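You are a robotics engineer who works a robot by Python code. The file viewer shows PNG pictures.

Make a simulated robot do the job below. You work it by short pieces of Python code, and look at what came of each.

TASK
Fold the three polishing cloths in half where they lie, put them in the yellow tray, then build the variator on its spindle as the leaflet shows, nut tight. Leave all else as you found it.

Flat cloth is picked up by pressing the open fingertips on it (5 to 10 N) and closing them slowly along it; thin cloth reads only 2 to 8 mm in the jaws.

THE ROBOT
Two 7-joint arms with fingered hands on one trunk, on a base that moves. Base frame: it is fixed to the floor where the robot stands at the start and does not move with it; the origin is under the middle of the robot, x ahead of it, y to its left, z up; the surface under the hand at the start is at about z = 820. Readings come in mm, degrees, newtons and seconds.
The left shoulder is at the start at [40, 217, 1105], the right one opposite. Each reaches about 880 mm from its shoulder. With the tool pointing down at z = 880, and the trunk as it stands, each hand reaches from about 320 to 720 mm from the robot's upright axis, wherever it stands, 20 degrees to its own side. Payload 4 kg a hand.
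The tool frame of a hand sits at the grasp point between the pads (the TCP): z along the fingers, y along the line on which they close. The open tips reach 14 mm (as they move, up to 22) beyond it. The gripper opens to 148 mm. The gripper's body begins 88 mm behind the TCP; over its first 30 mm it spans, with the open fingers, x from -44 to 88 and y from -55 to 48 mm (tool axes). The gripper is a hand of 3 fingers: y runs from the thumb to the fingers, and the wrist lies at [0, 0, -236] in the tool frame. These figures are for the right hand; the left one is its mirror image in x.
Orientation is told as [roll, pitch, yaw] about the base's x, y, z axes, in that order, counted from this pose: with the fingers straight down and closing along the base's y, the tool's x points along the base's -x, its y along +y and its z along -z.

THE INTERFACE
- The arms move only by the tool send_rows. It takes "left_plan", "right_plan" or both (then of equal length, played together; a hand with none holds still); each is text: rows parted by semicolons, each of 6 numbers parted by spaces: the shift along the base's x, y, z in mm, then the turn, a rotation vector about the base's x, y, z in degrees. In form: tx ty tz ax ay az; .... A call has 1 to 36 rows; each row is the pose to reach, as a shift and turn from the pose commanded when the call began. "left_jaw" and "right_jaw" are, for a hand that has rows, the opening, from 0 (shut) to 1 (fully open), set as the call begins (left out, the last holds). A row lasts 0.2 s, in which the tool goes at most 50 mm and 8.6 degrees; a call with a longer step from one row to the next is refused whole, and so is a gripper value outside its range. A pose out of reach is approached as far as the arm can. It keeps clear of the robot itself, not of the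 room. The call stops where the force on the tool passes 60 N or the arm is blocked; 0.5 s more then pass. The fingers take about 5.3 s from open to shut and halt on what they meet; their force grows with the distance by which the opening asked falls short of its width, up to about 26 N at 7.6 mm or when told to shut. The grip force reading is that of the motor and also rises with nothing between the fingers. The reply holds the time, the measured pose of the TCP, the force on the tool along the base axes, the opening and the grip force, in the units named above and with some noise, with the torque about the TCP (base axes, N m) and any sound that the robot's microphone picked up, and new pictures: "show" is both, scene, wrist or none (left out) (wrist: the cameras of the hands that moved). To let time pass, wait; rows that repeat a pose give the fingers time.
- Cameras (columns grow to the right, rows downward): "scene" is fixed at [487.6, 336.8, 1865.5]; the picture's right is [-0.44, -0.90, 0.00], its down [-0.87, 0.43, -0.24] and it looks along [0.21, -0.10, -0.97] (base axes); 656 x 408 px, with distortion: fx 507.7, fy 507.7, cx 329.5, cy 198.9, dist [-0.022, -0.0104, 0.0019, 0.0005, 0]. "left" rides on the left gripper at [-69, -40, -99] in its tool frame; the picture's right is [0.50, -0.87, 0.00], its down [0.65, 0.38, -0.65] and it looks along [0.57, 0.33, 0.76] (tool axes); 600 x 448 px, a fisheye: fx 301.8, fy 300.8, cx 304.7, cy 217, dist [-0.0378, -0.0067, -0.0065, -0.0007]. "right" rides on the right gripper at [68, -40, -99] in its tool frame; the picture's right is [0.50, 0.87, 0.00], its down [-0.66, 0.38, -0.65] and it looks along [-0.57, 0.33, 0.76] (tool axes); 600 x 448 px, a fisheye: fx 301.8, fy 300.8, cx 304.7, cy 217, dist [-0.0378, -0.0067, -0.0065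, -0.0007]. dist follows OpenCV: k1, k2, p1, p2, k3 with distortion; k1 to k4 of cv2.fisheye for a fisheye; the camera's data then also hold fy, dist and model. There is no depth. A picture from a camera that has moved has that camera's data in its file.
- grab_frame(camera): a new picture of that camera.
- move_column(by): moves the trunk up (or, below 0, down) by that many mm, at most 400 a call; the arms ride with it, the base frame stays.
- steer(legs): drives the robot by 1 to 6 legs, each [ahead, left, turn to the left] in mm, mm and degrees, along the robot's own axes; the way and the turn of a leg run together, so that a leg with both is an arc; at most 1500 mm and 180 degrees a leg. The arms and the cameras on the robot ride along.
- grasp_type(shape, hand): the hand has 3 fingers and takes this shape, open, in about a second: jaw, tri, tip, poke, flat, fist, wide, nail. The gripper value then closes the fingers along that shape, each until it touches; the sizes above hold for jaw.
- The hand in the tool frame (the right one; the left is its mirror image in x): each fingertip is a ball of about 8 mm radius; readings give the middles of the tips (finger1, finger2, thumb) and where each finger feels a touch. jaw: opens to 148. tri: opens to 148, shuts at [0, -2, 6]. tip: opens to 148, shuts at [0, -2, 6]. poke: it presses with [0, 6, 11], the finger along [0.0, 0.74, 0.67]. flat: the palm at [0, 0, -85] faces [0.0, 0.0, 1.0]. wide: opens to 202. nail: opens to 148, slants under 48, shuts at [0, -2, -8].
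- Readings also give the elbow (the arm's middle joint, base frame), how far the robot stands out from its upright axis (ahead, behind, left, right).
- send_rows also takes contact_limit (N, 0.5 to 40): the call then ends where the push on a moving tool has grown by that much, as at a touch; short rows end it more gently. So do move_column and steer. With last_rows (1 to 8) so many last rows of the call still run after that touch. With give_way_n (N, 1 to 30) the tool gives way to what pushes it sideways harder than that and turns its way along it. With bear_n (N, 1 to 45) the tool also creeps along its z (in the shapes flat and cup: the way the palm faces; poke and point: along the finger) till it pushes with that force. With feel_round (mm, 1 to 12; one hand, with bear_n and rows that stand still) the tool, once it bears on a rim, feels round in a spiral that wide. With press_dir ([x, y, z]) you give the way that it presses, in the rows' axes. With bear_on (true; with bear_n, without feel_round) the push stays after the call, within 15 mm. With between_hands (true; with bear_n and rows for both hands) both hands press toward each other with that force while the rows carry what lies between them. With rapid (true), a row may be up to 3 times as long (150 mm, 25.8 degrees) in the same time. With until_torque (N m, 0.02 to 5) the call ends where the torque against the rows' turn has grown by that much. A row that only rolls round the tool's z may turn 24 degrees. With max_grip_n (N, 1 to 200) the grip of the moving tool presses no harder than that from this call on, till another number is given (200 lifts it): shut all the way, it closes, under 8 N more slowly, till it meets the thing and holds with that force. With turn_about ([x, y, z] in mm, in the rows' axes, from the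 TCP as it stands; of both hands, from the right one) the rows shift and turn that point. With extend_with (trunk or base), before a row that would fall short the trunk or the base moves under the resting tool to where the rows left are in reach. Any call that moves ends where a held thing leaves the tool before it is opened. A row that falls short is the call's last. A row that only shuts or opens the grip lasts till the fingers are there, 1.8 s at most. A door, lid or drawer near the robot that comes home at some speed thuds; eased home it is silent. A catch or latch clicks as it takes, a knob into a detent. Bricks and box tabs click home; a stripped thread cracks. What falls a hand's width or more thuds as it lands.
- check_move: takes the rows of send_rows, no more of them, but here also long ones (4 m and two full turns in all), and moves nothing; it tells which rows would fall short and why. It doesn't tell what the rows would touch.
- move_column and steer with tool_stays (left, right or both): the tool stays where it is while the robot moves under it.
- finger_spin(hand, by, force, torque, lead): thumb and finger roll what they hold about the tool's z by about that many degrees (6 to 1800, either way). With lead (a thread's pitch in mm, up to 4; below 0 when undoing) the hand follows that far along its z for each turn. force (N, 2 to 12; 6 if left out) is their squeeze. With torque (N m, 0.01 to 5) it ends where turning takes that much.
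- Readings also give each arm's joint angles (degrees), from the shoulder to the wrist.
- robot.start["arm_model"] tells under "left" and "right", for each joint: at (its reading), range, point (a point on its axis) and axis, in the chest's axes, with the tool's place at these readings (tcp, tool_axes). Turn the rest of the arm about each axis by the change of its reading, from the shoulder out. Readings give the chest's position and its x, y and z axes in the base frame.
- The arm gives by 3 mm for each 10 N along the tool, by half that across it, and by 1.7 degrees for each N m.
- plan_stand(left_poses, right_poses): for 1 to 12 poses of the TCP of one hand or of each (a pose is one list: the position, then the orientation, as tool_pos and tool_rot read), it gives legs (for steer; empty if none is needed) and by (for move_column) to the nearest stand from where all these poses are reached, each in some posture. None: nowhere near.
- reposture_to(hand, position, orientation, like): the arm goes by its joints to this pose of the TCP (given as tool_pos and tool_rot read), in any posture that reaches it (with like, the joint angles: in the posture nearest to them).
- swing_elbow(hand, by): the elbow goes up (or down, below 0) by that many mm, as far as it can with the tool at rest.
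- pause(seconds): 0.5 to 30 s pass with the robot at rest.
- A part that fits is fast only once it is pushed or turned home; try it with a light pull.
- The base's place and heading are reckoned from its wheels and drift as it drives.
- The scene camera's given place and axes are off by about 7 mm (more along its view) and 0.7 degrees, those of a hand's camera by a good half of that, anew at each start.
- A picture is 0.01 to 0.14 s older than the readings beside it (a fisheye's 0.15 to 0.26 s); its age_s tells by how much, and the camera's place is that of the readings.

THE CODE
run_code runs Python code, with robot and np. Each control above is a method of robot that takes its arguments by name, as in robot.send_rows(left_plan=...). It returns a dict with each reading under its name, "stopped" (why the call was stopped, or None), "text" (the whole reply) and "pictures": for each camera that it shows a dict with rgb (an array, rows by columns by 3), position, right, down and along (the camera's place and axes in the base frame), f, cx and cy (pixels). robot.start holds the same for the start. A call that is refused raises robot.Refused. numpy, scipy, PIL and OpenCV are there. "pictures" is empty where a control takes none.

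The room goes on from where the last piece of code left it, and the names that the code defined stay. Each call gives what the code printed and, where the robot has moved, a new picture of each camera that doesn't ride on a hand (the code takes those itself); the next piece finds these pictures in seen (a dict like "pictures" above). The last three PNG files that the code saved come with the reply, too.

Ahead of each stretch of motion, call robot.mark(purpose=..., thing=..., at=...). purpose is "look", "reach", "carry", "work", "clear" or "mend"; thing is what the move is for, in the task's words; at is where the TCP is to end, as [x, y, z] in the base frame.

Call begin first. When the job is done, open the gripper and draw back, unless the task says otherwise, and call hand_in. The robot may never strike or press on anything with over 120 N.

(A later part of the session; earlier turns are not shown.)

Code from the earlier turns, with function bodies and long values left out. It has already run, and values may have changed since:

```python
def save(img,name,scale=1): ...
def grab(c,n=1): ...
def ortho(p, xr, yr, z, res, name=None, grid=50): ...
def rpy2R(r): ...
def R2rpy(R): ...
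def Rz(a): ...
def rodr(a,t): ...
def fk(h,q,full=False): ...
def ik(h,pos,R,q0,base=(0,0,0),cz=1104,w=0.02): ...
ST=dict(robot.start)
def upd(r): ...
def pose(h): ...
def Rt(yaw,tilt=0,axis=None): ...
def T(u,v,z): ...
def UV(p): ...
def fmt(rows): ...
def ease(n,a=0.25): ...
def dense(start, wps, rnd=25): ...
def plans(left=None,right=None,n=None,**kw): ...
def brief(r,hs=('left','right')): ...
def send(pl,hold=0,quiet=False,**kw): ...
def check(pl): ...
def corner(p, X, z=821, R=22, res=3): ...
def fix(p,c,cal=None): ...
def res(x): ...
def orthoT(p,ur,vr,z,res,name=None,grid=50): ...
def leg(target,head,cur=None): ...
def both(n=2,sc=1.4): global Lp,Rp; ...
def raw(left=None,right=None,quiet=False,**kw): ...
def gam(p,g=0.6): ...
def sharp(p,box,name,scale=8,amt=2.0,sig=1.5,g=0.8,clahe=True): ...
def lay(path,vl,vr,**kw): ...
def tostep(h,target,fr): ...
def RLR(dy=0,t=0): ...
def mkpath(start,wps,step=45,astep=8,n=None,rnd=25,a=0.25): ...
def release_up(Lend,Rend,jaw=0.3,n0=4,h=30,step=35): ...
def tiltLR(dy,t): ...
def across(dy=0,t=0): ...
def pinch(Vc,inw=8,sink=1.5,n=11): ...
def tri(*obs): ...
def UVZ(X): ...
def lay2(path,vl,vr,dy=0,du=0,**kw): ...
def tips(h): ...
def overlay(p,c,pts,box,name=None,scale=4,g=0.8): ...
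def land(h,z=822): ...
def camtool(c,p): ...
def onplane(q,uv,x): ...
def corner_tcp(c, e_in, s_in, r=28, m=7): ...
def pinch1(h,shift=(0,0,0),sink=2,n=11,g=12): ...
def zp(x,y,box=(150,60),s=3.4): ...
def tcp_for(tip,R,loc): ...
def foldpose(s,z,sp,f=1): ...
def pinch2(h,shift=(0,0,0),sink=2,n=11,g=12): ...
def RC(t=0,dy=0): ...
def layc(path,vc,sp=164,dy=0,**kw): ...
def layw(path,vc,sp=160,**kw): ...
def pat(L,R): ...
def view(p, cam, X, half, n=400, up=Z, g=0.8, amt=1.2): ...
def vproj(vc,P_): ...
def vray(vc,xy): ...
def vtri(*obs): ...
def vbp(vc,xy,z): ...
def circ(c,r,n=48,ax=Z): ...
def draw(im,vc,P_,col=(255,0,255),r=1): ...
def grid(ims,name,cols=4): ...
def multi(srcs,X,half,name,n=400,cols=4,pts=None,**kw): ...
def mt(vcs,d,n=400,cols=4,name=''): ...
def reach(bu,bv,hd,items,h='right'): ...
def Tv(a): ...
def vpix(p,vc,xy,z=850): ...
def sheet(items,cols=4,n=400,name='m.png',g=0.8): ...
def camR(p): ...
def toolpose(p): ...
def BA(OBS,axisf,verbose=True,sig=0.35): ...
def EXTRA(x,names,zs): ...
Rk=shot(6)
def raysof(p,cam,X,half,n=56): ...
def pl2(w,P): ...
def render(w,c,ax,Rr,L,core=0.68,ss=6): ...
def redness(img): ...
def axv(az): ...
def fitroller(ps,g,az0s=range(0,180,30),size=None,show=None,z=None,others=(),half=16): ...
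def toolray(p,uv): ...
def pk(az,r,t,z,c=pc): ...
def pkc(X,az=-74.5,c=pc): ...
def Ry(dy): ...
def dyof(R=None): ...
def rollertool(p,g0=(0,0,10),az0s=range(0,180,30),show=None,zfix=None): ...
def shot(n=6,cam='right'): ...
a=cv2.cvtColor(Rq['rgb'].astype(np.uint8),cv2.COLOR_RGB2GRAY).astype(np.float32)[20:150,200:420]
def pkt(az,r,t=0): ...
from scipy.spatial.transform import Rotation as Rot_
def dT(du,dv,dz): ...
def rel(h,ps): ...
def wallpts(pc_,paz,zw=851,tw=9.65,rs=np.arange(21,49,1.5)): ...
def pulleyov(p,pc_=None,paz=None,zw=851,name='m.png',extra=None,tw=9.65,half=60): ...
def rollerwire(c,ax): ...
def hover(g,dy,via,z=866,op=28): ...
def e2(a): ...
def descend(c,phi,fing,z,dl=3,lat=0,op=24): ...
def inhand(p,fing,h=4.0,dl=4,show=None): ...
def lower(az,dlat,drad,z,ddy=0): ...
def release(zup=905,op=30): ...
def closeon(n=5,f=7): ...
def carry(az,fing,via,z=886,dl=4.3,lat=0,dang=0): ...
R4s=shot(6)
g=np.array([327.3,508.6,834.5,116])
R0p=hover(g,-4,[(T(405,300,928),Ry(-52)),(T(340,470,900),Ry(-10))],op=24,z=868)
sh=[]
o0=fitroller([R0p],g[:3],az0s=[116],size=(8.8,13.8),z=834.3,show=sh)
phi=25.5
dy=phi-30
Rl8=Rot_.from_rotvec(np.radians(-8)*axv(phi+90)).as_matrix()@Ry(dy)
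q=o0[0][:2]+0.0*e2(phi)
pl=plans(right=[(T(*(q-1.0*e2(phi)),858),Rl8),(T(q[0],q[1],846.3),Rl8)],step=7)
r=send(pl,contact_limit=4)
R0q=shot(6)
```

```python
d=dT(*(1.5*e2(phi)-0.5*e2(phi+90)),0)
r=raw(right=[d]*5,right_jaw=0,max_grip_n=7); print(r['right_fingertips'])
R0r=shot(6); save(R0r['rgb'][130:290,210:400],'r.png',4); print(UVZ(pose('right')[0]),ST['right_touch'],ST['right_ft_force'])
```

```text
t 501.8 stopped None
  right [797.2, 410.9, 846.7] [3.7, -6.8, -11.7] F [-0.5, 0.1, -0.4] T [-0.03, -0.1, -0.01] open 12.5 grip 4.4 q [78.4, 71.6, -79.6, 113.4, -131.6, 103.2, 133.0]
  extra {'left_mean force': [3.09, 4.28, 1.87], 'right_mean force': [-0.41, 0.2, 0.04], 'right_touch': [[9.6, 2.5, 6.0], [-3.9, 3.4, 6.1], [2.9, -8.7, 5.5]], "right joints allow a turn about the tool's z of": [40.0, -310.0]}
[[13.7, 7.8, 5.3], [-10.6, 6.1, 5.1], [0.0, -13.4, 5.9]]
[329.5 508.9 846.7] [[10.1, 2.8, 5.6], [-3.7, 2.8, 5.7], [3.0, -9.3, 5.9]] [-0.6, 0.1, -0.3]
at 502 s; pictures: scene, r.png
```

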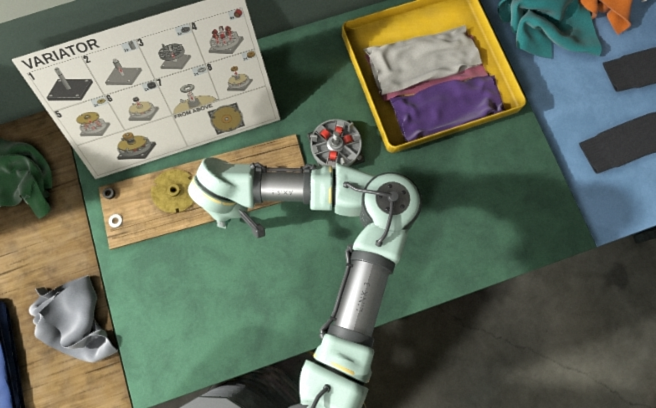

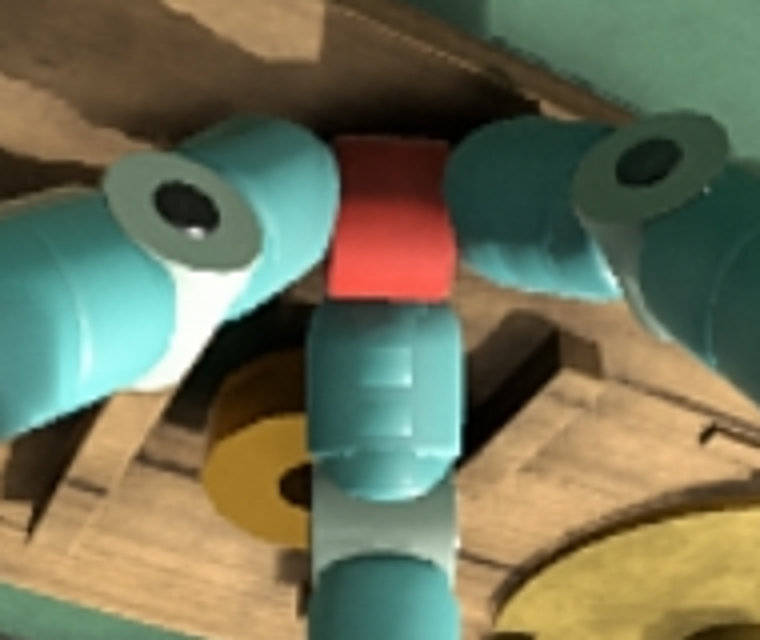

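```python
r=carry(90,'F',[(T(340,470,900),Ry(8)),(T(385,330,908),Ry(55))],dl=4.0,lat=0.5,dang=0)
if not r['stopped']:
    R0s=shot(8); print(ST['right_touch'],ST['right_fingertips'],UVZ(pose('right')[0]),dyof()); pulleyov(R0s)
```

```text
t 505.7 stopped None
  right [829.4, 190.7, 885.1] [0.0, -0.2, 52.5] F [-2.1, -0.1, 1.2] T [-0.04, -0.34, 0.07] open 11.3 grip 6.9 q [92.8, 83.6, -89.5, 82.5, -127.5, 113.7, 21.2]
  extra {'right_touch': [[10.5, 3.3, 6.3], [-3.2, 2.8, 7.2], [2.2, -8.6, 5.6]], "right joints allow a turn about the tool's z of": [150.0, -190.0]}
target [388.8 295.2]
[[10.3, 3.0, 6.2], [-4.5, 4.2, 7.0], [1.9, -8.6, 5.8]] [[12.0, 7.3, 5.5], [-10.5, 6.4, 5.8], [0.0, -13.4, 5.9]] [388.8 294.9 885.4] 59.800349065495936
at 506 s; pictures: scene, m.png
```

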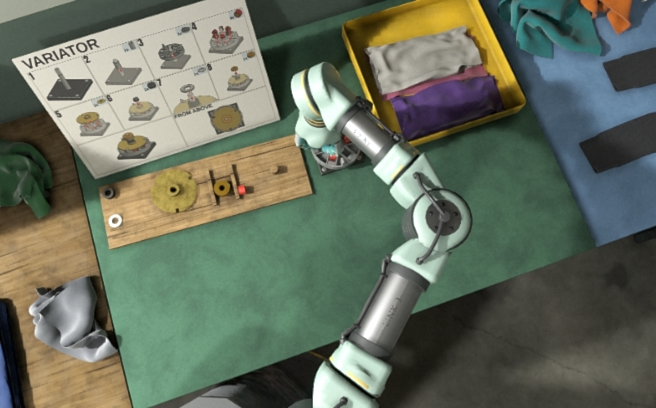

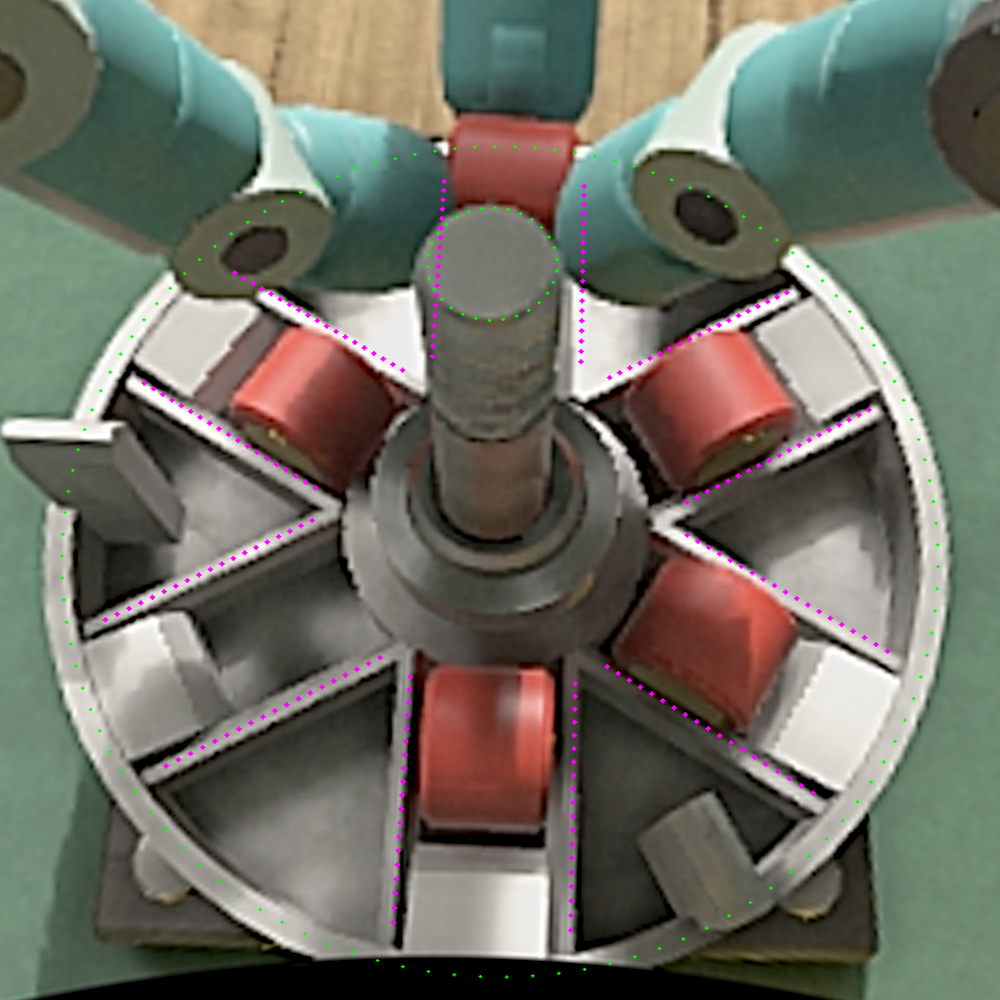

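```python
r=lower(90,0.7,0.2,872.5)
print(UVZ(pose('right')[0]),r['right_touch'],r['right_ft_force'])
if pose('right')[0][2]<875:
    r=release(zup=905,op=22)
R0t=shot(6); pulleyov(R0t)
```

```text
t 507.9 stopped None
  right [828.1, 191.8, 872.7] [0.1, -0.2, 52.5] F [0.0, -0.3, 0.0] T [0.04, 0.02, -0.03] open 11.2 grip 7.1 q [90.9, 83.8, -89.7, 83.1, -125.9, 110.8, 23.0]
  extra {'right_touch': [[10.2, 3.8, 5.5], [-3.8, 3.1, 6.9], [2.3, -8.7, 5.7]], "right joints allow a turn about the tool's z of": [150.0, -190.0]}
[388.  295.5 872.7] [[10.2, 3.8, 5.5], [-3.8, 3.1, 6.9], [2.3, -8.7, 5.7]] [0.0, -0.3, 0.0]
t 510.3 stopped None
  right [827.9, 192.3, 905.0] [0.1, -0.3, 52.5] F [0.3, -0.5, -1.0] T [0.08, 0.09, -0.06] open 22.7 grip 0.0 q [94.9, 83.4, -88.2, 82.8, -130.4, 118.8, 18.8]
  extra {"right joints allow a turn about the tool's z of": [150.0, -190.0]}
at 511 s; pictures: scene, m.png
```

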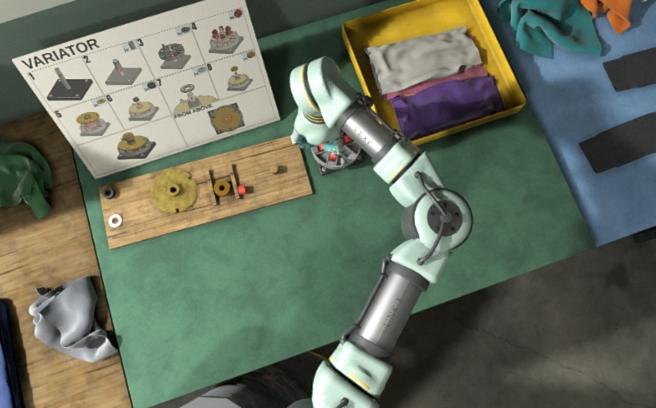

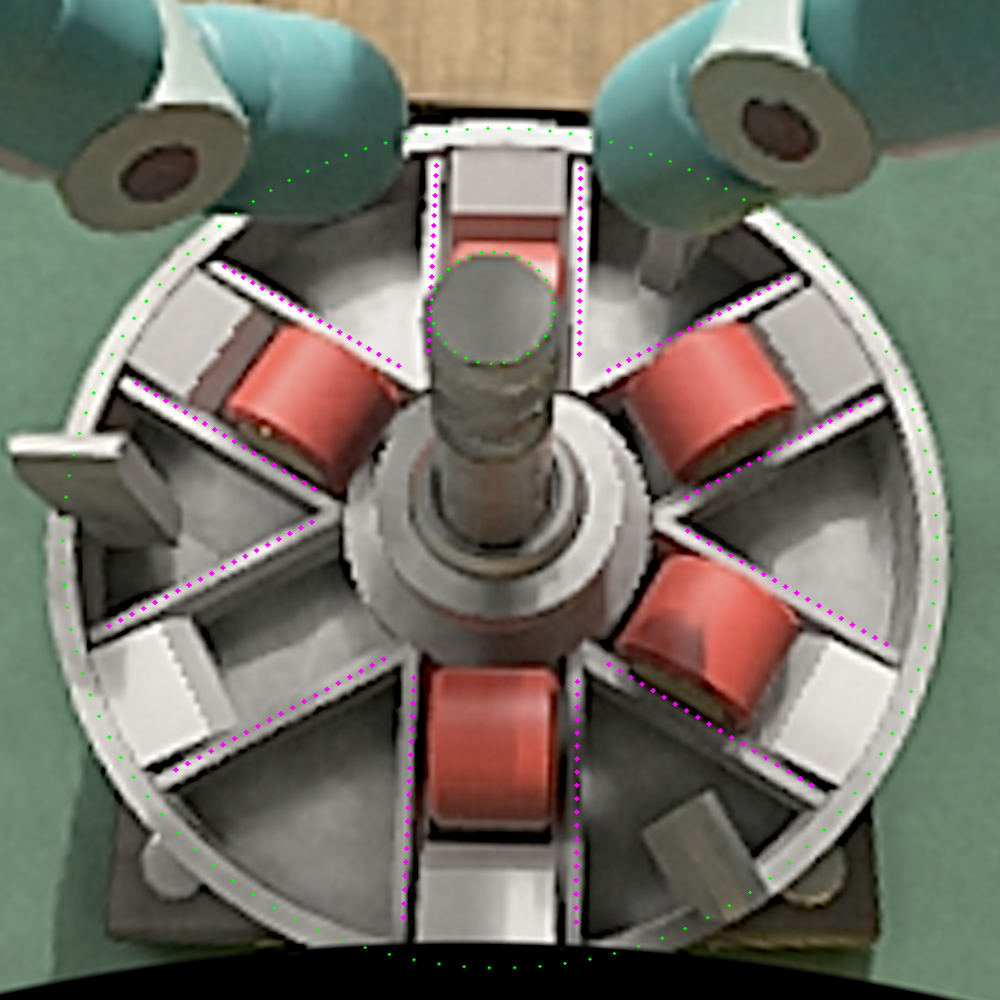

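```python
g=np.array([354.0,482.5,834.3,84])
R1p=hover(g,24,[(T(380,335,905),Ry(54)),(T(358,455,898),Ry(28))],op=26,z=868)
save(R1p['rgb'],'r.png',1.6)
sh=[]
o1=fitroller([R1p],(355.5,482.5,834.3),az0s=[84],size=(8.8,13.8),z=834.3,show=sh); print(o1,UVZ(pose('right')[0]))
print(fitroller([R1p,Rk],(355.5,482.5,834.3),az0s=[84],size=(8.8,13.8),show=sh))
grid(sh,'m.png',3)
orthoT(fix(R1p,'right'),(320,400),(450,530),834,11,'o2.png',10)
```

```text
t 513.4 stopped None
  right [817.9, 381.4, 868.5] [-0.1, 0.2, 16.8] F [1.6, -0.4, -0.4] T [0.12, 0.26, -0.04] open 26.6 grip 0.0 q [86.4, 69.3, -84.8, 100.6, -127.9, 112.6, 89.6]
  extra {"right joints allow a turn about the tool's z of": [100.0, -270.0]}
(array([355.53803937, 481.15790718, 834.3       ,  83.08569152]), array([ 9.62, 14.19]), np.float64(109.8)) [354.  482.6 868.2]
(array([355.18608036, 480.37307969, 835.54270673,  84.32493884]), array([ 9.23, 14.53]), np.float64(259.0))
at 514 s; pictures: scene, r.png, m.png, o2.png
```

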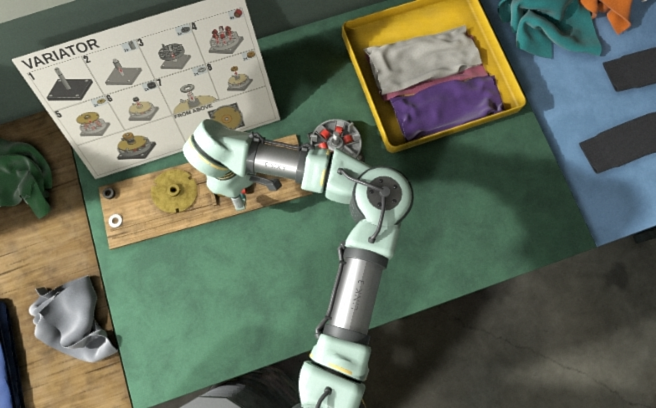

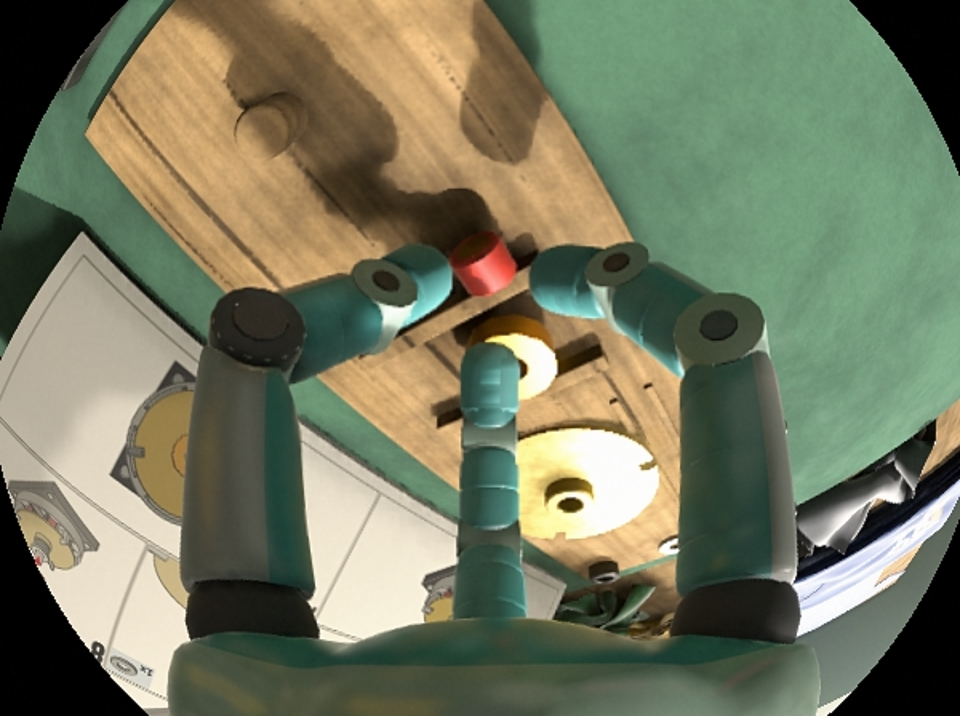

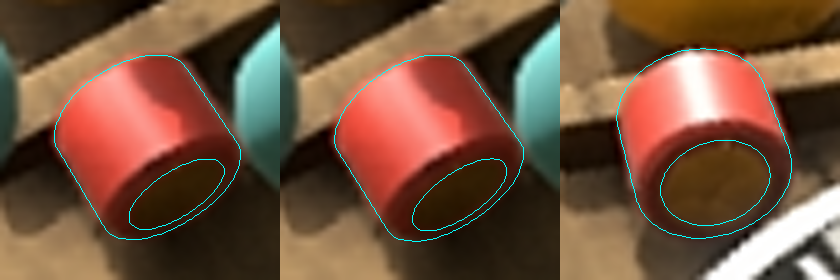

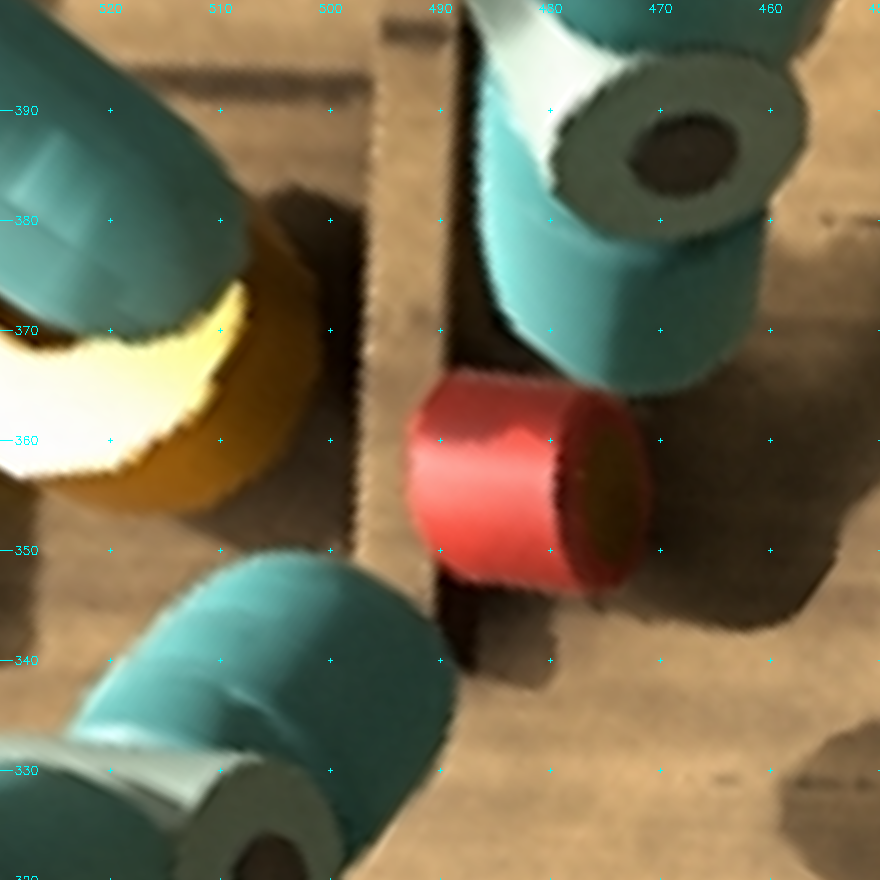

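```python
r=descend((355.4,480.9),173.5,'N',848.3,dl=4.3,op=23)
R1q=shot(6); save(R1q['rgb'][130:290,210:400],'r.png',4); print(UVZ(pose('right')[0]),r.get('right_touch'),ST['right_ft_force'],ST['right_fingertips'])
```

```text
t 515.1 stopped None
  right [815.3, 381.1, 850.8] [0.3, -0.1, 15.8] F [0.4, -0.2, 3.6] T [0.08, -0.05, 0.0] open 22.3 grip 0.1 q [83.3, 69.9, -84.0, 101.2, -127.3, 109.1, 92.4]
  extra {'right_touch': [None, [-19.7, 12.6, 10.3], None], "right joints allow a turn about the tool's z of": [80.0, -270.0]}
[351.5 481.6 850.1] [None, [-19.7, 12.6, 10.3], None] [-0.2, 0.6, 2.5] [[17.4, 9.9, 6.1], [-16.3, 10.0, 5.2], [-0.2, -20.7, 5.8]]
at 516 s; pictures: scene, r.png
```

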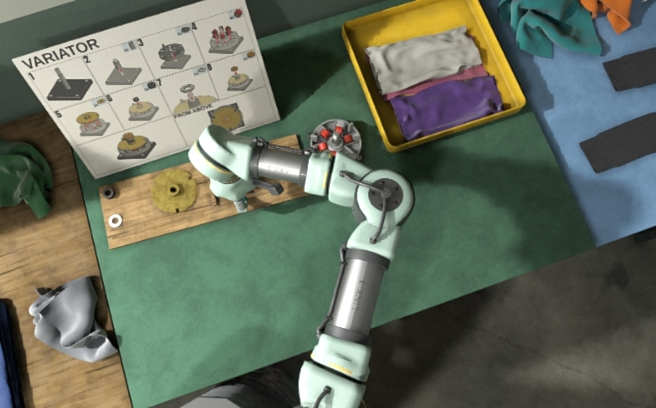

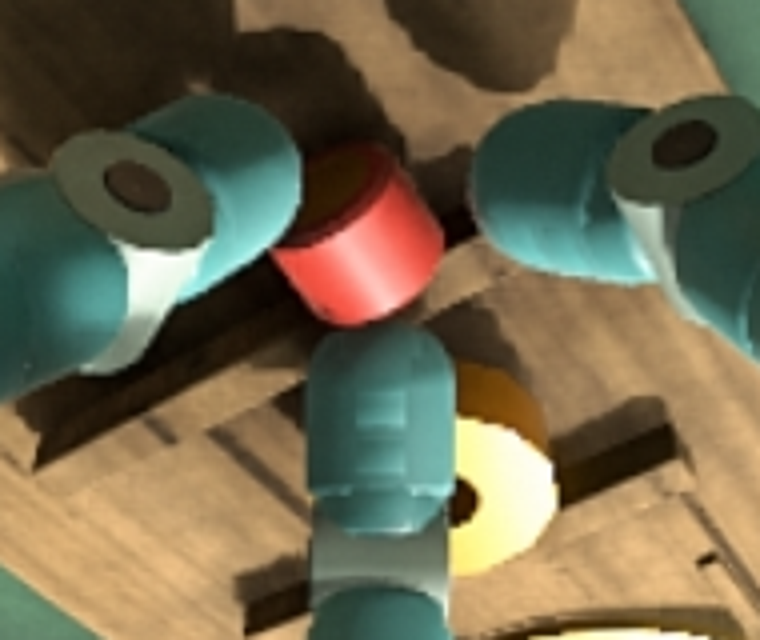

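```python
r=raw(right=[(0,0,0)]*6,right_jaw=0,max_grip_n=7); print(r['right_fingertips'])
R1r=shot(6); save(R1r['rgb'][130:290,210:400],'r.png',4); print(UVZ(pose('right')[0]),ST['right_touch'],ST['right_ft_force'])
```

```text
t 517.2 stopped None
  right [815.7, 381.2, 850.6] [0.3, -0.2, 15.8] F [0.7, 0.5, 3.3] T [-0.02, -0.08, 0.0] open 9.9 grip 7.4 q [83.3, 69.9, -84.0, 101.2, -127.3, 108.9, 92.5]
  extra {'left_mean force': [3.48, 4.46, 2.58], 'right_mean force': [0.8, 0.69, 3.78], 'right_touch': [[2.4, 2.5, 7.3], [-11.0, 4.9, 9.0], [-1.7, -6.9, 5.2]], "right joints allow a turn about the tool's z of": [80.0, -270.0]}
[[8.1, 3.8, 4.7], [-14.1, 7.7, 6.7], [-0.2, -11.8, 5.9]]
[351.7 481.8 850.6] [[3.8, 2.4, 8.5], [-10.8, 5.2, 9.2], [-2.4, -7.0, 6.0]] [0.8, 0.4, 3.4]
at 518 s; pictures: scene, r.png
```

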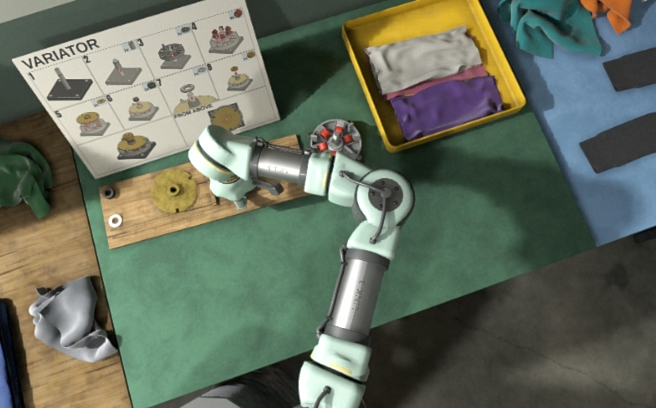

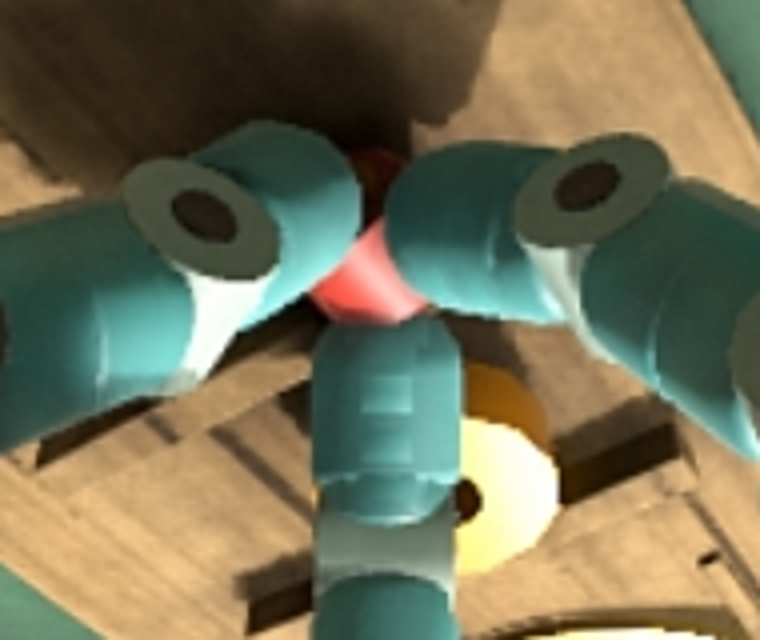

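```python
robot.mark(purpose='carry',thing='roller',at=list(map(float,T(*pkt(210,35),874))))
r=raw(right=[(0,0,2),(0,0,5),(0,0,10),(0,0,18)]); print(r['right_fingertips'])
R1s=shot(6); save(R1s['rgb'][130:290,210:400],'r.png',4); print(UVZ(pose('right')[0]),ST['right_touch'],ST['right_ft_force'])
sh=[]; print(inhand(R1s,'N',h=8,dl=5,show=sh)); grid(sh,'o1.png',1)
```

```text
t 519.0 stopped None
  right [814.9, 380.9, 866.1] [0.3, 0.0, 15.8] F [0.1, 0.1, -0.8] T [-0.05, -0.01, -0.02] open 8.3 grip 5.2 q [85.5, 69.9, -84.0, 101.3, -127.6, 112.0, 91.1]
  extra {'right_touch': [[2.9, 1.6, 8.9], [-9.9, 3.9, 8.5], [-2.9, -7.9, 7.0]], "right joints allow a turn about the tool's z of": [100.0, -270.0]}
[[6.9, 5.8, 5.0], [-14.1, 7.7, 6.7], [-0.3, -13.3, 7.3]]
[351.1 481.5 866.2] [[3.2, 2.8, 9.2], [-10.7, 3.8, 7.7], [-3.1, -7.0, 6.9]] [-0.1, -0.1, -0.8]
{'dl': np.float64(2.6), 'lat': np.float64(0.2), 'dang': np.float64(5.7), 'pos': array([353.9, 480.9, 852.7,  88.8])}
at 519 s; pictures: scene, r.png, o1.png
```

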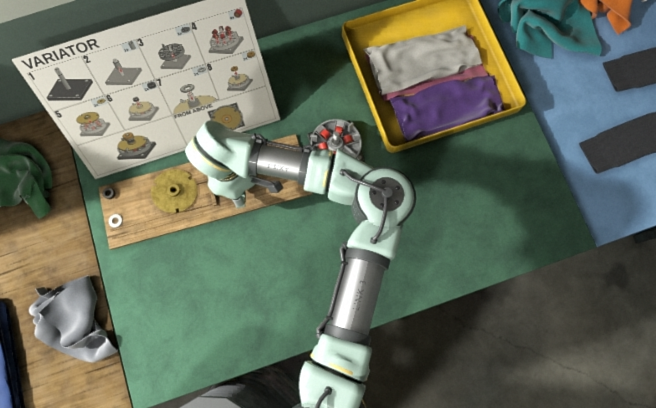

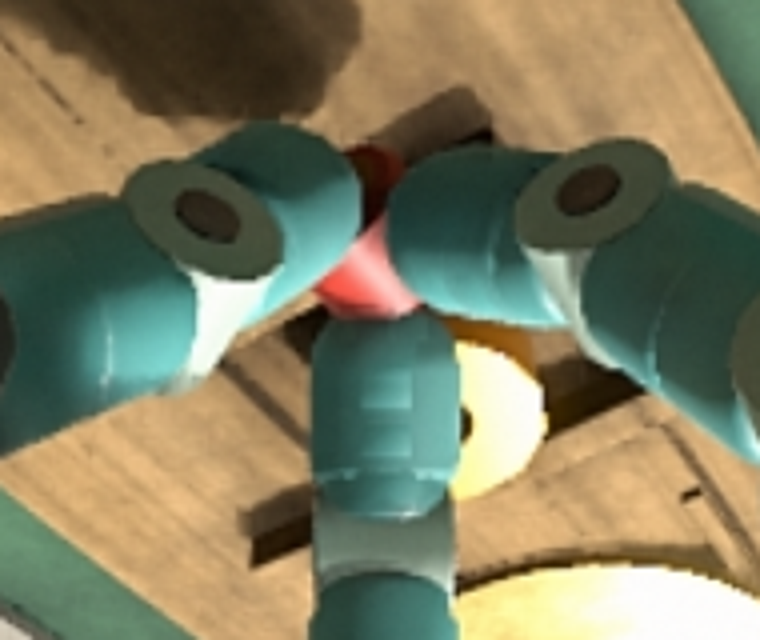

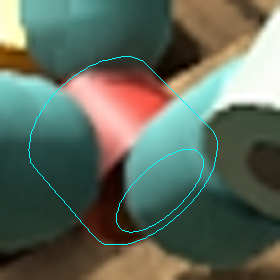

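```python
r=robot.pause(seconds=3); upd(r)
R1t=grab('right',10); print(r['right_touch'],r['right_fingertips'],r['right_opening'],r['right_grip_force'])
a=np.hstack([R1s['rgb'][155:225,270:340],R1t['rgb'][155:225,270:340],R1r['rgb'][155:225,270:340]]); save(a,'r.png',7)
```

```text
Traceback (most recent call last):
  File "code231", line 2, in <module>
    R1t=grab('right',10); print(r['right_touch'],r['right_fingertips'],r['right_opening'],r['right_grip_force'])
                                ~^^^^^^^^^^^^^^^
KeyError: 'right_touch'
at 523 s; pictures: scene
```

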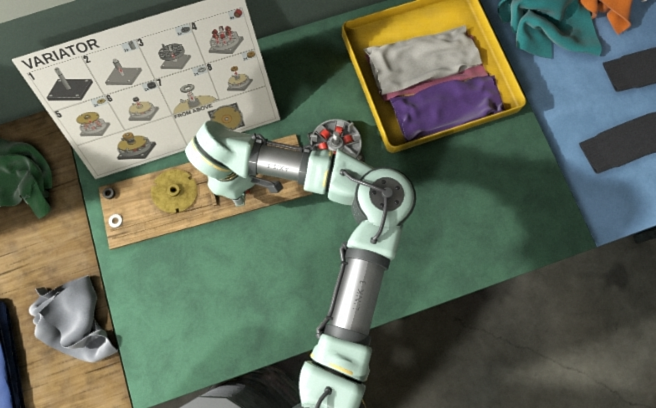

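```python
print(r['text'][:1500])
save(R1t['rgb'],'r.png',1.6)
Sx=grab('scene',6); sharp(Sx,(160,130,330,240),'s.png',scale=6)
```

```text
clock: 522.5
left_tool_pos: [492.4, 985.7, 1020.7]
left_tool_rot: [0.3, 0.1, -157.9]
left_ft_force: [3.3, 4.6, 2.4]
left_mean force: [3.47, 4.44, 2.26]
left_ft_torque: [-0.87, 0.48, -0.04]
left_opening: 39.1
left_grip_force: 0.0
left_shape: jaw
left_fingertips: [[-24.6, 14.0, 5.3], [24.1, 14.5, 6.1], [-0.2, -27.6, 6.1]]
left_joint angles: [109.2, 54.9, -82.6, 122.6, -114.1, 128.6, 114.9]
left_elbow: [289.0, 1169.0, 1185.0]
right_tool_pos: [815.1, 381.0, 866.2]
right_tool_rot: [0.3, 0.0, 15.8]
right_ft_force: [-0.2, 0.3, -0.6]
right_mean force: [-0.01, 0.2, -0.77]
right_ft_torque: [-0.08, -0.06, -0.02]
right_opening: 0.0
right_grip_force: 5.9
right_shape: jaw
right_fingertips: [[6.0, 4.4, 6.9], [-7.5, 3.2, 6.8], [-0.6, -6.8, 8.0]]
right_joint angles: [85.5, 69.9, -84.0, 101.3, -127.6, 112.0, 91.0]
right_elbow: [622.0, 174.0, 1095.0]
trunk travel left (down, up): [-274.0, 232.0]
robot x, y, heading: [235.6, 610.7, 22.1]
stands out: [500.0, 280.0, 560.0, 620.0]
chest position: [239.9, 610.8, 1103.3]
chest axes: [[0.9264, 0.3766, -0.0037], [-0.3766, 0.9264, 0.0005], [0.0037, 0.0009, 1.0]]
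at 523 s; pictures: r.png, s.png
```

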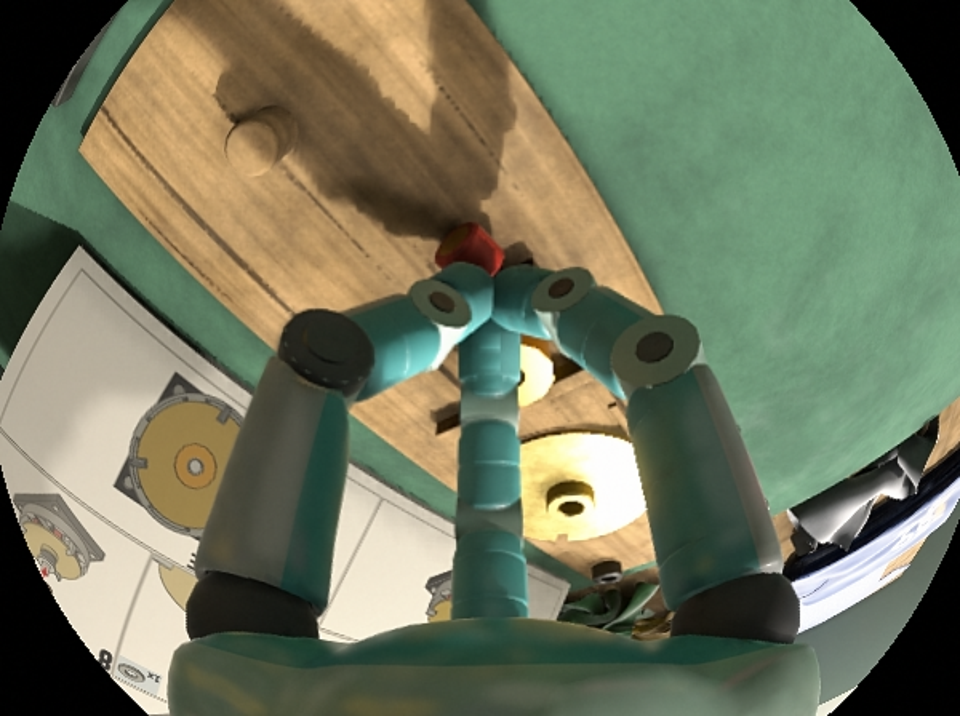

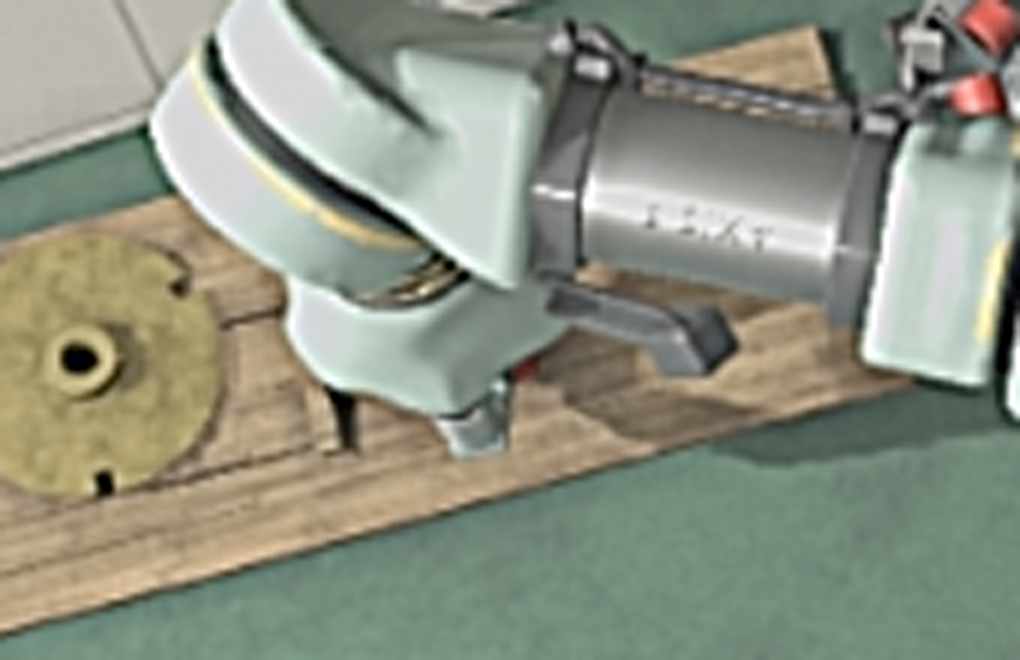

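```python
robot.mark(purpose='mend',thing='roller',at=list(map(float,T(355,474,846))))
r=raw(right=[(0,0,0)],right_jaw=27/148)
R1u=shot(8); sh=[]
o1=fitroller([R1u],(356,473,834.3),size=(8.8,13.8),z=834.3,show=sh); print(o1,UVZ(pose('right')[0]))
grid(sh,'m.png',1)
orthoT(fix(R1u,'right'),(320,400),(440,520),834,11,'o2.png',10)
```

```text
t 523.7 stopped None
  right [815.1, 381.0, 866.2] [0.3, 0.0, 15.8] F [-0.3, 0.1, -0.6] T [-0.04, -0.09, 0.0] open 26.9 grip 0.0 q [85.5, 69.9, -84.0, 101.3, -127.6, 112.0, 91.0]
  extra {'left_mean force': [3.37, 4.53, 2.5], 'right_mean force': [-0.13, 0.29, -0.69], "right joints allow a turn about the tool's z of": [100.0, -270.0]}
(array([353.79753173, 474.99871342, 834.3       ,  97.06413077]), array([ 9.87, 14.07]), np.float64(211.1)) [351.1 481.5 866.2]
at 524 s; pictures: scene, m.png, o2.png
```

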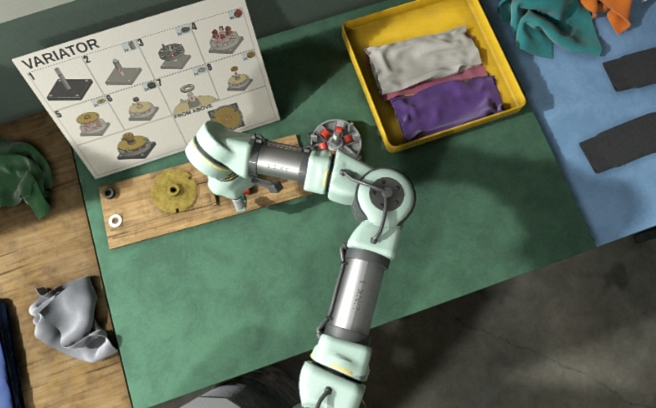

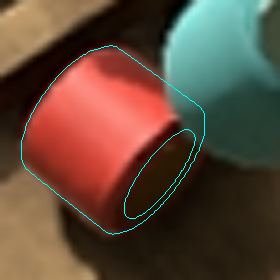

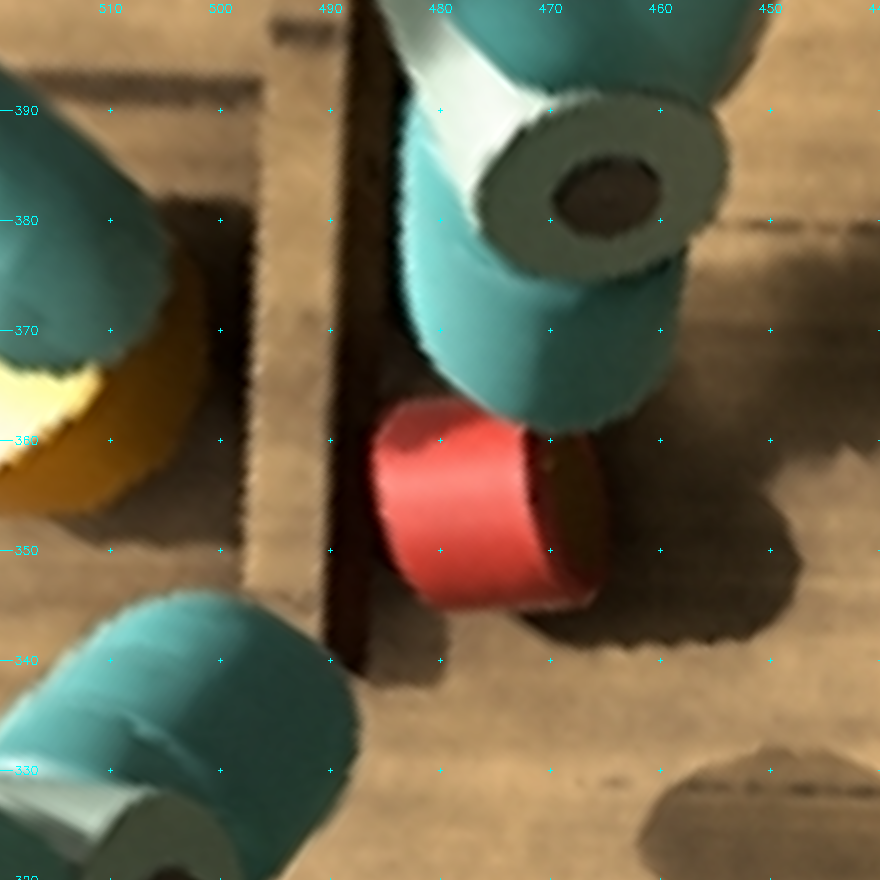

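```python
phi=182; c=np.array([354.0,475.0]); q=c+3.5*e2(phi); dy=phi-150
pl=plans(right=[(T(q[0],q[1],860),Ry(dy)),(T(q[0],q[1],850.6),Ry(dy))],step=7)
r=send(pl,contact_limit=4)
if not r['stopped']:
    r=raw(right=[(0,0,0)]*3,right_jaw=0,max_grip_n=5); print(r['right_fingertips'])
    r=raw(right=[dT(-0.3,-2,0),dT(-1,-6,0),dT(-1.7,-10,-0.5),dT(-2,-13,-0.8)])
    r=raw(right=[(0,0,0)],right_jaw=26/148)
R1v=shot(8); save(R1v['rgb'][130:290,210:400],'r.png',4); print(UVZ(pose('right')[0]),dyof())
orthoT(fix(R1v,'right'),(320,400),(430,510),834,11,'o2.png',10)
```

```text
t 525.5 stopped None
  right [813.8, 374.5, 851.5] [-0.2, 0.1, 25.0] F [-0.1, 0.0, 1.1] T [-0.01, 0.01, -0.01] open 27.4 grip 0.2 q [84.2, 70.6, -85.1, 101.6, -127.5, 109.3, 82.9]
  extra {"right joints allow a turn about the tool's z of": [90.0, -260.0]}
t 527.7 stopped None
  right [813.6, 374.5, 851.4] [-0.3, 0.1, 25.0] F [-0.2, 0.3, 2.3] T [0.04, -0.05, 0.02] open 12.5 grip 3.7 q [84.2, 70.6, -85.1, 101.6, -127.5, 109.3, 82.9]
  extra {'left_mean force': [3.08, 4.57, 2.45], 'right_mean force': [-0.4, -0.08, 1.32], 'right_touch': [[2.7, 2.0, 8.2], [-9.3, 3.1, 7.6], [-2.7, -9.2, 6.6]], "right joints allow a turn about the tool's z of": [90.0, -260.0]}
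[[7.7, 4.1, 4.8], [-11.1, 7.7, 5.7], [-0.4, -15.0, 6.0]]
t 528.9 stopped None
  right [809.9, 362.1, 851.4] [-0.2, 0.1, 25.0] F [0.0, 1.8, 3.6] T [0.0, -0.03, 0.0] open 11.2 grip 4.8 q [84.0, 72.4, -85.0, 102.1, -127.2, 109.0, 81.7]
  extra {'right_touch': [[3.7, 2.2, 8.5], [-8.7, 2.4, 6.9], [-1.7, -8.9, 7.3]], "right joints allow a turn about the tool's z of": [90.0, -260.0]}
t 530.2 stopped None
  right [810.0, 361.0, 849.8] [-0.3, 0.1, 24.9] F [-0.5, -0.1, 0.4] T [0.0, -0.06, 0.0] open 25.9 grip 0.2 q [83.8, 72.4, -85.1, 102.1, -127.3, 108.8, 81.8]
  extra {'left_mean force': [3.04, 4.69, 2.17], 'right_mean force': [-0.2, 0.7, 1.8], "right joints allow a turn about the tool's z of": [90.0, -260.0]}
[348.6 461.2 849.3] 32.20052360329471
at 531 s; pictures: scene, r.png, o2.png
```

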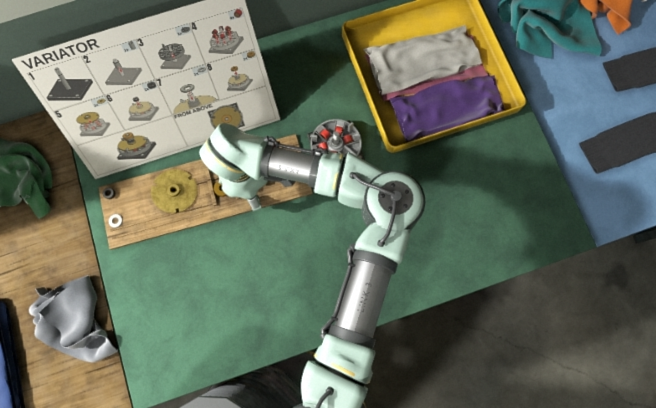

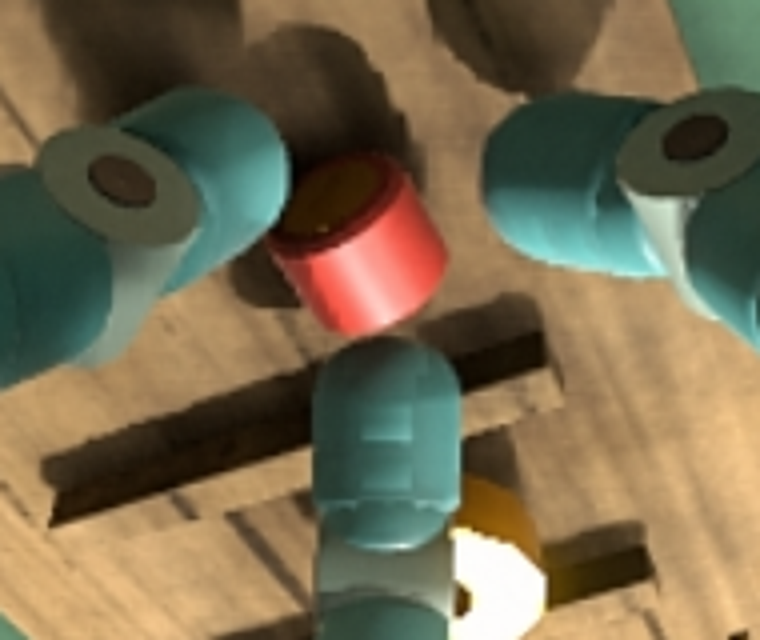

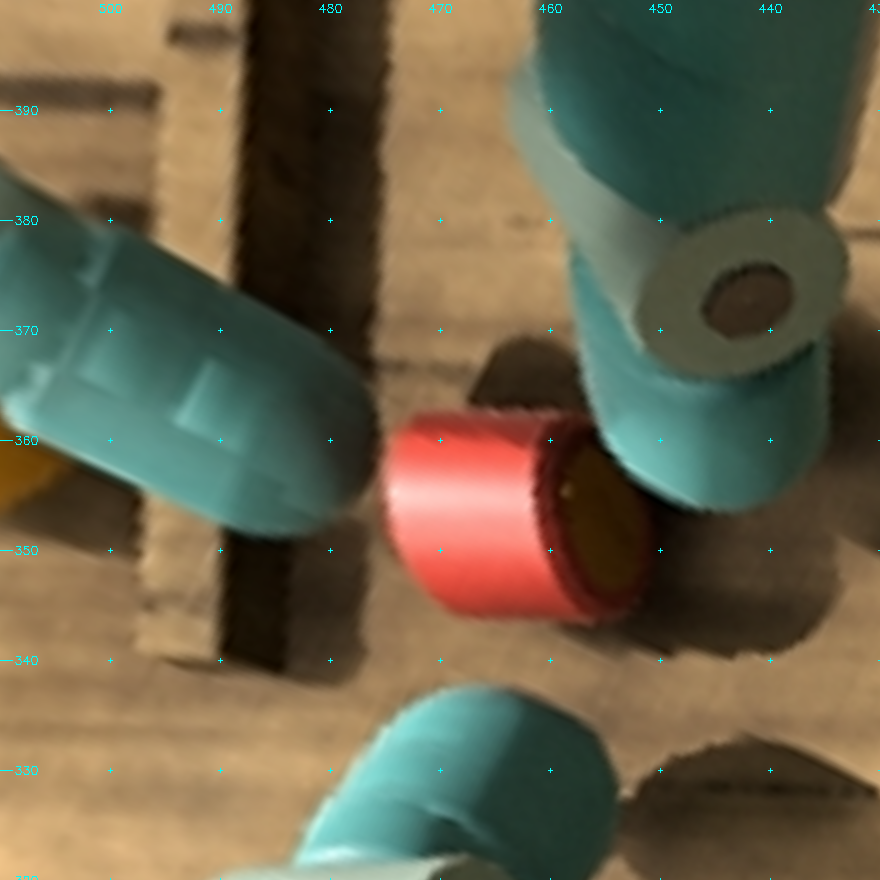

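```python
dy=30
pl=plans(right=[(T(350.0,462.0,845.6),Ry(dy))],step=2.5)
r=send(pl,contact_limit=4)
r=closeon(); R1w=shot(6); save(R1w['rgb'][130:290,210:400],'r.png',4)
sh=[]; ih=inhand(R1w,'N',h=5,dl=3.5,show=sh); print(ih,ST['right_touch']); grid(sh,'o1.png',1)
```

```text
t 531.6 stopped None
  right [811.4, 361.5, 845.7] [0.1, -0.1, 22.8] F [0.2, 0.3, 0.1] T [-0.03, 0.02, -0.03] open 26.0 grip 0.1 q [82.9, 72.4, -84.6, 101.7, -126.9, 107.7, 84.1]
  extra {"right joints allow a turn about the tool's z of": [90.0, -260.0]}
t 533.1 stopped None
  right [811.6, 361.8, 845.7] [0.1, -0.1, 22.7] F [0.0, 0.4, 0.0] T [-0.05, 0.0, 0.01] open 11.8 grip 5.6 q [82.8, 72.4, -84.5, 101.7, -126.9, 107.7, 84.2]
  extra {'left_mean force': [2.82, 4.61, 2.18], 'right_mean force': [0.08, 0.2, 0.04], 'right_touch': [[4.9, 2.6, 7.1], [-9.8, 3.8, 6.4], [-3.1, -8.5, 6.1]], "right joints allow a turn about the tool's z of": [90.0, -260.0]}
[[10.3, 6.3, 5.0], [-12.8, 8.6, 6.0], [-0.2, -14.2, 5.6]]
{'dl': np.float64(2.9), 'lat': np.float64(-1.3), 'dang': np.float64(1.5), 'pos': array([353.2, 463.2, 834.9,  91.5])} [[5.3, 2.9, 7.8], [-9.8, 2.3, 5.7], [-3.1, -8.7, 5.5]]
at 534 s; pictures: scene, r.png, o1.png
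```

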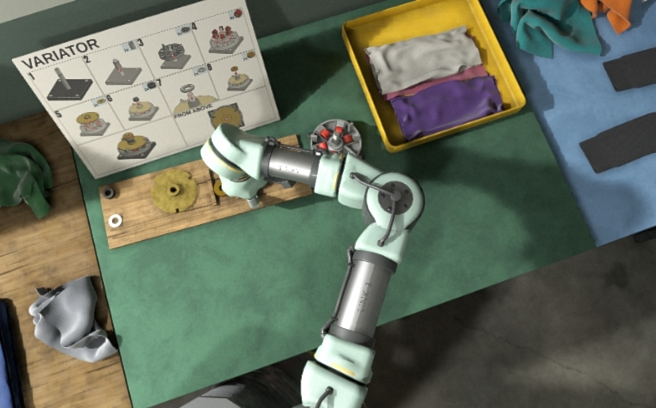

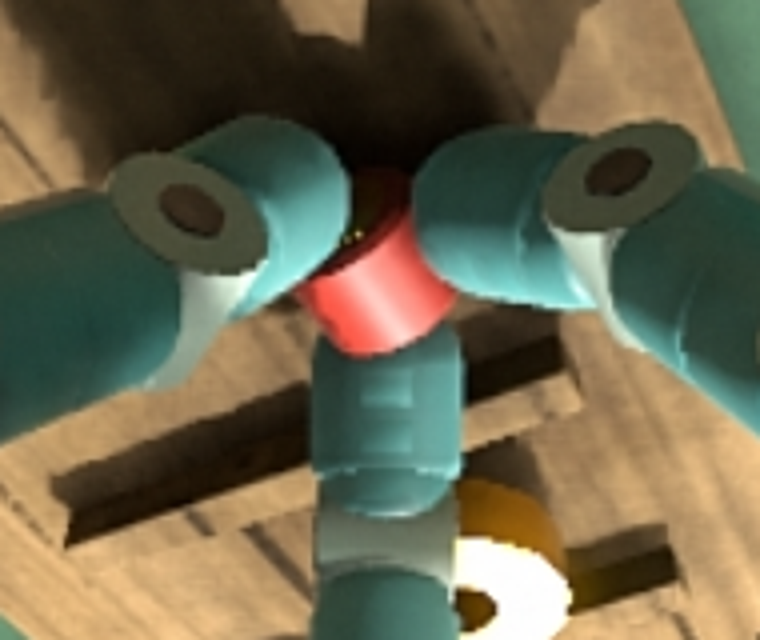

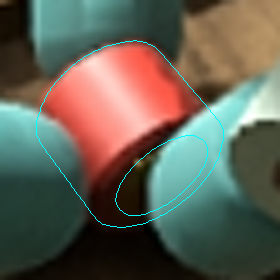

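```python
r=carry(210,'N',[(T(350,430,900),Ry(34)),(T(350,320,926),Ry(54)),(T(354,262,928),Ry(59))],dl=3.0,lat=-0.9,dang=0.5)
if not r['stopped']:
    R1x=shot(8); sh=[]; print(inhand(R1x,'N',h=5,dl=3.5,show=sh),ST['right_touch'],UVZ(pose('right')[0]),dyof()); pulleyov(R1x); print(pkt(210,28.7))
```

```text
t 536.8 stopped None
  right [795.0, 145.9, 885.7] [-0.1, 0.0, 51.9] F [-0.5, 0.0, 0.0] T [-0.01, -0.07, -0.01] open 12.0 grip 7.7 q [92.1, 90.5, -88.4, 85.0, -128.4, 114.5, 16.8]
  extra {'right_touch': [[5.5, 2.3, 7.5], [-10.3, 3.2, 6.2], [-3.3, -8.6, 5.7]], "right joints allow a turn about the tool's z of": [150.0, -180.0]}
target [361.2 245.9]
{'dl': np.float64(4.3), 'lat': np.float64(-0.7), 'dang': np.float64(-9.4), 'pos': array([365.2, 247.9, 875.4, 109.8])} [[4.6, 3.7, 7.0], [-9.4, 2.1, 6.0], [-2.6, -9.1, 6.1]] [361.6 245.5 886. ] 59.19999999999999
[363.32006331 248.19340187]
at 537 s; pictures: scene, m.png
```

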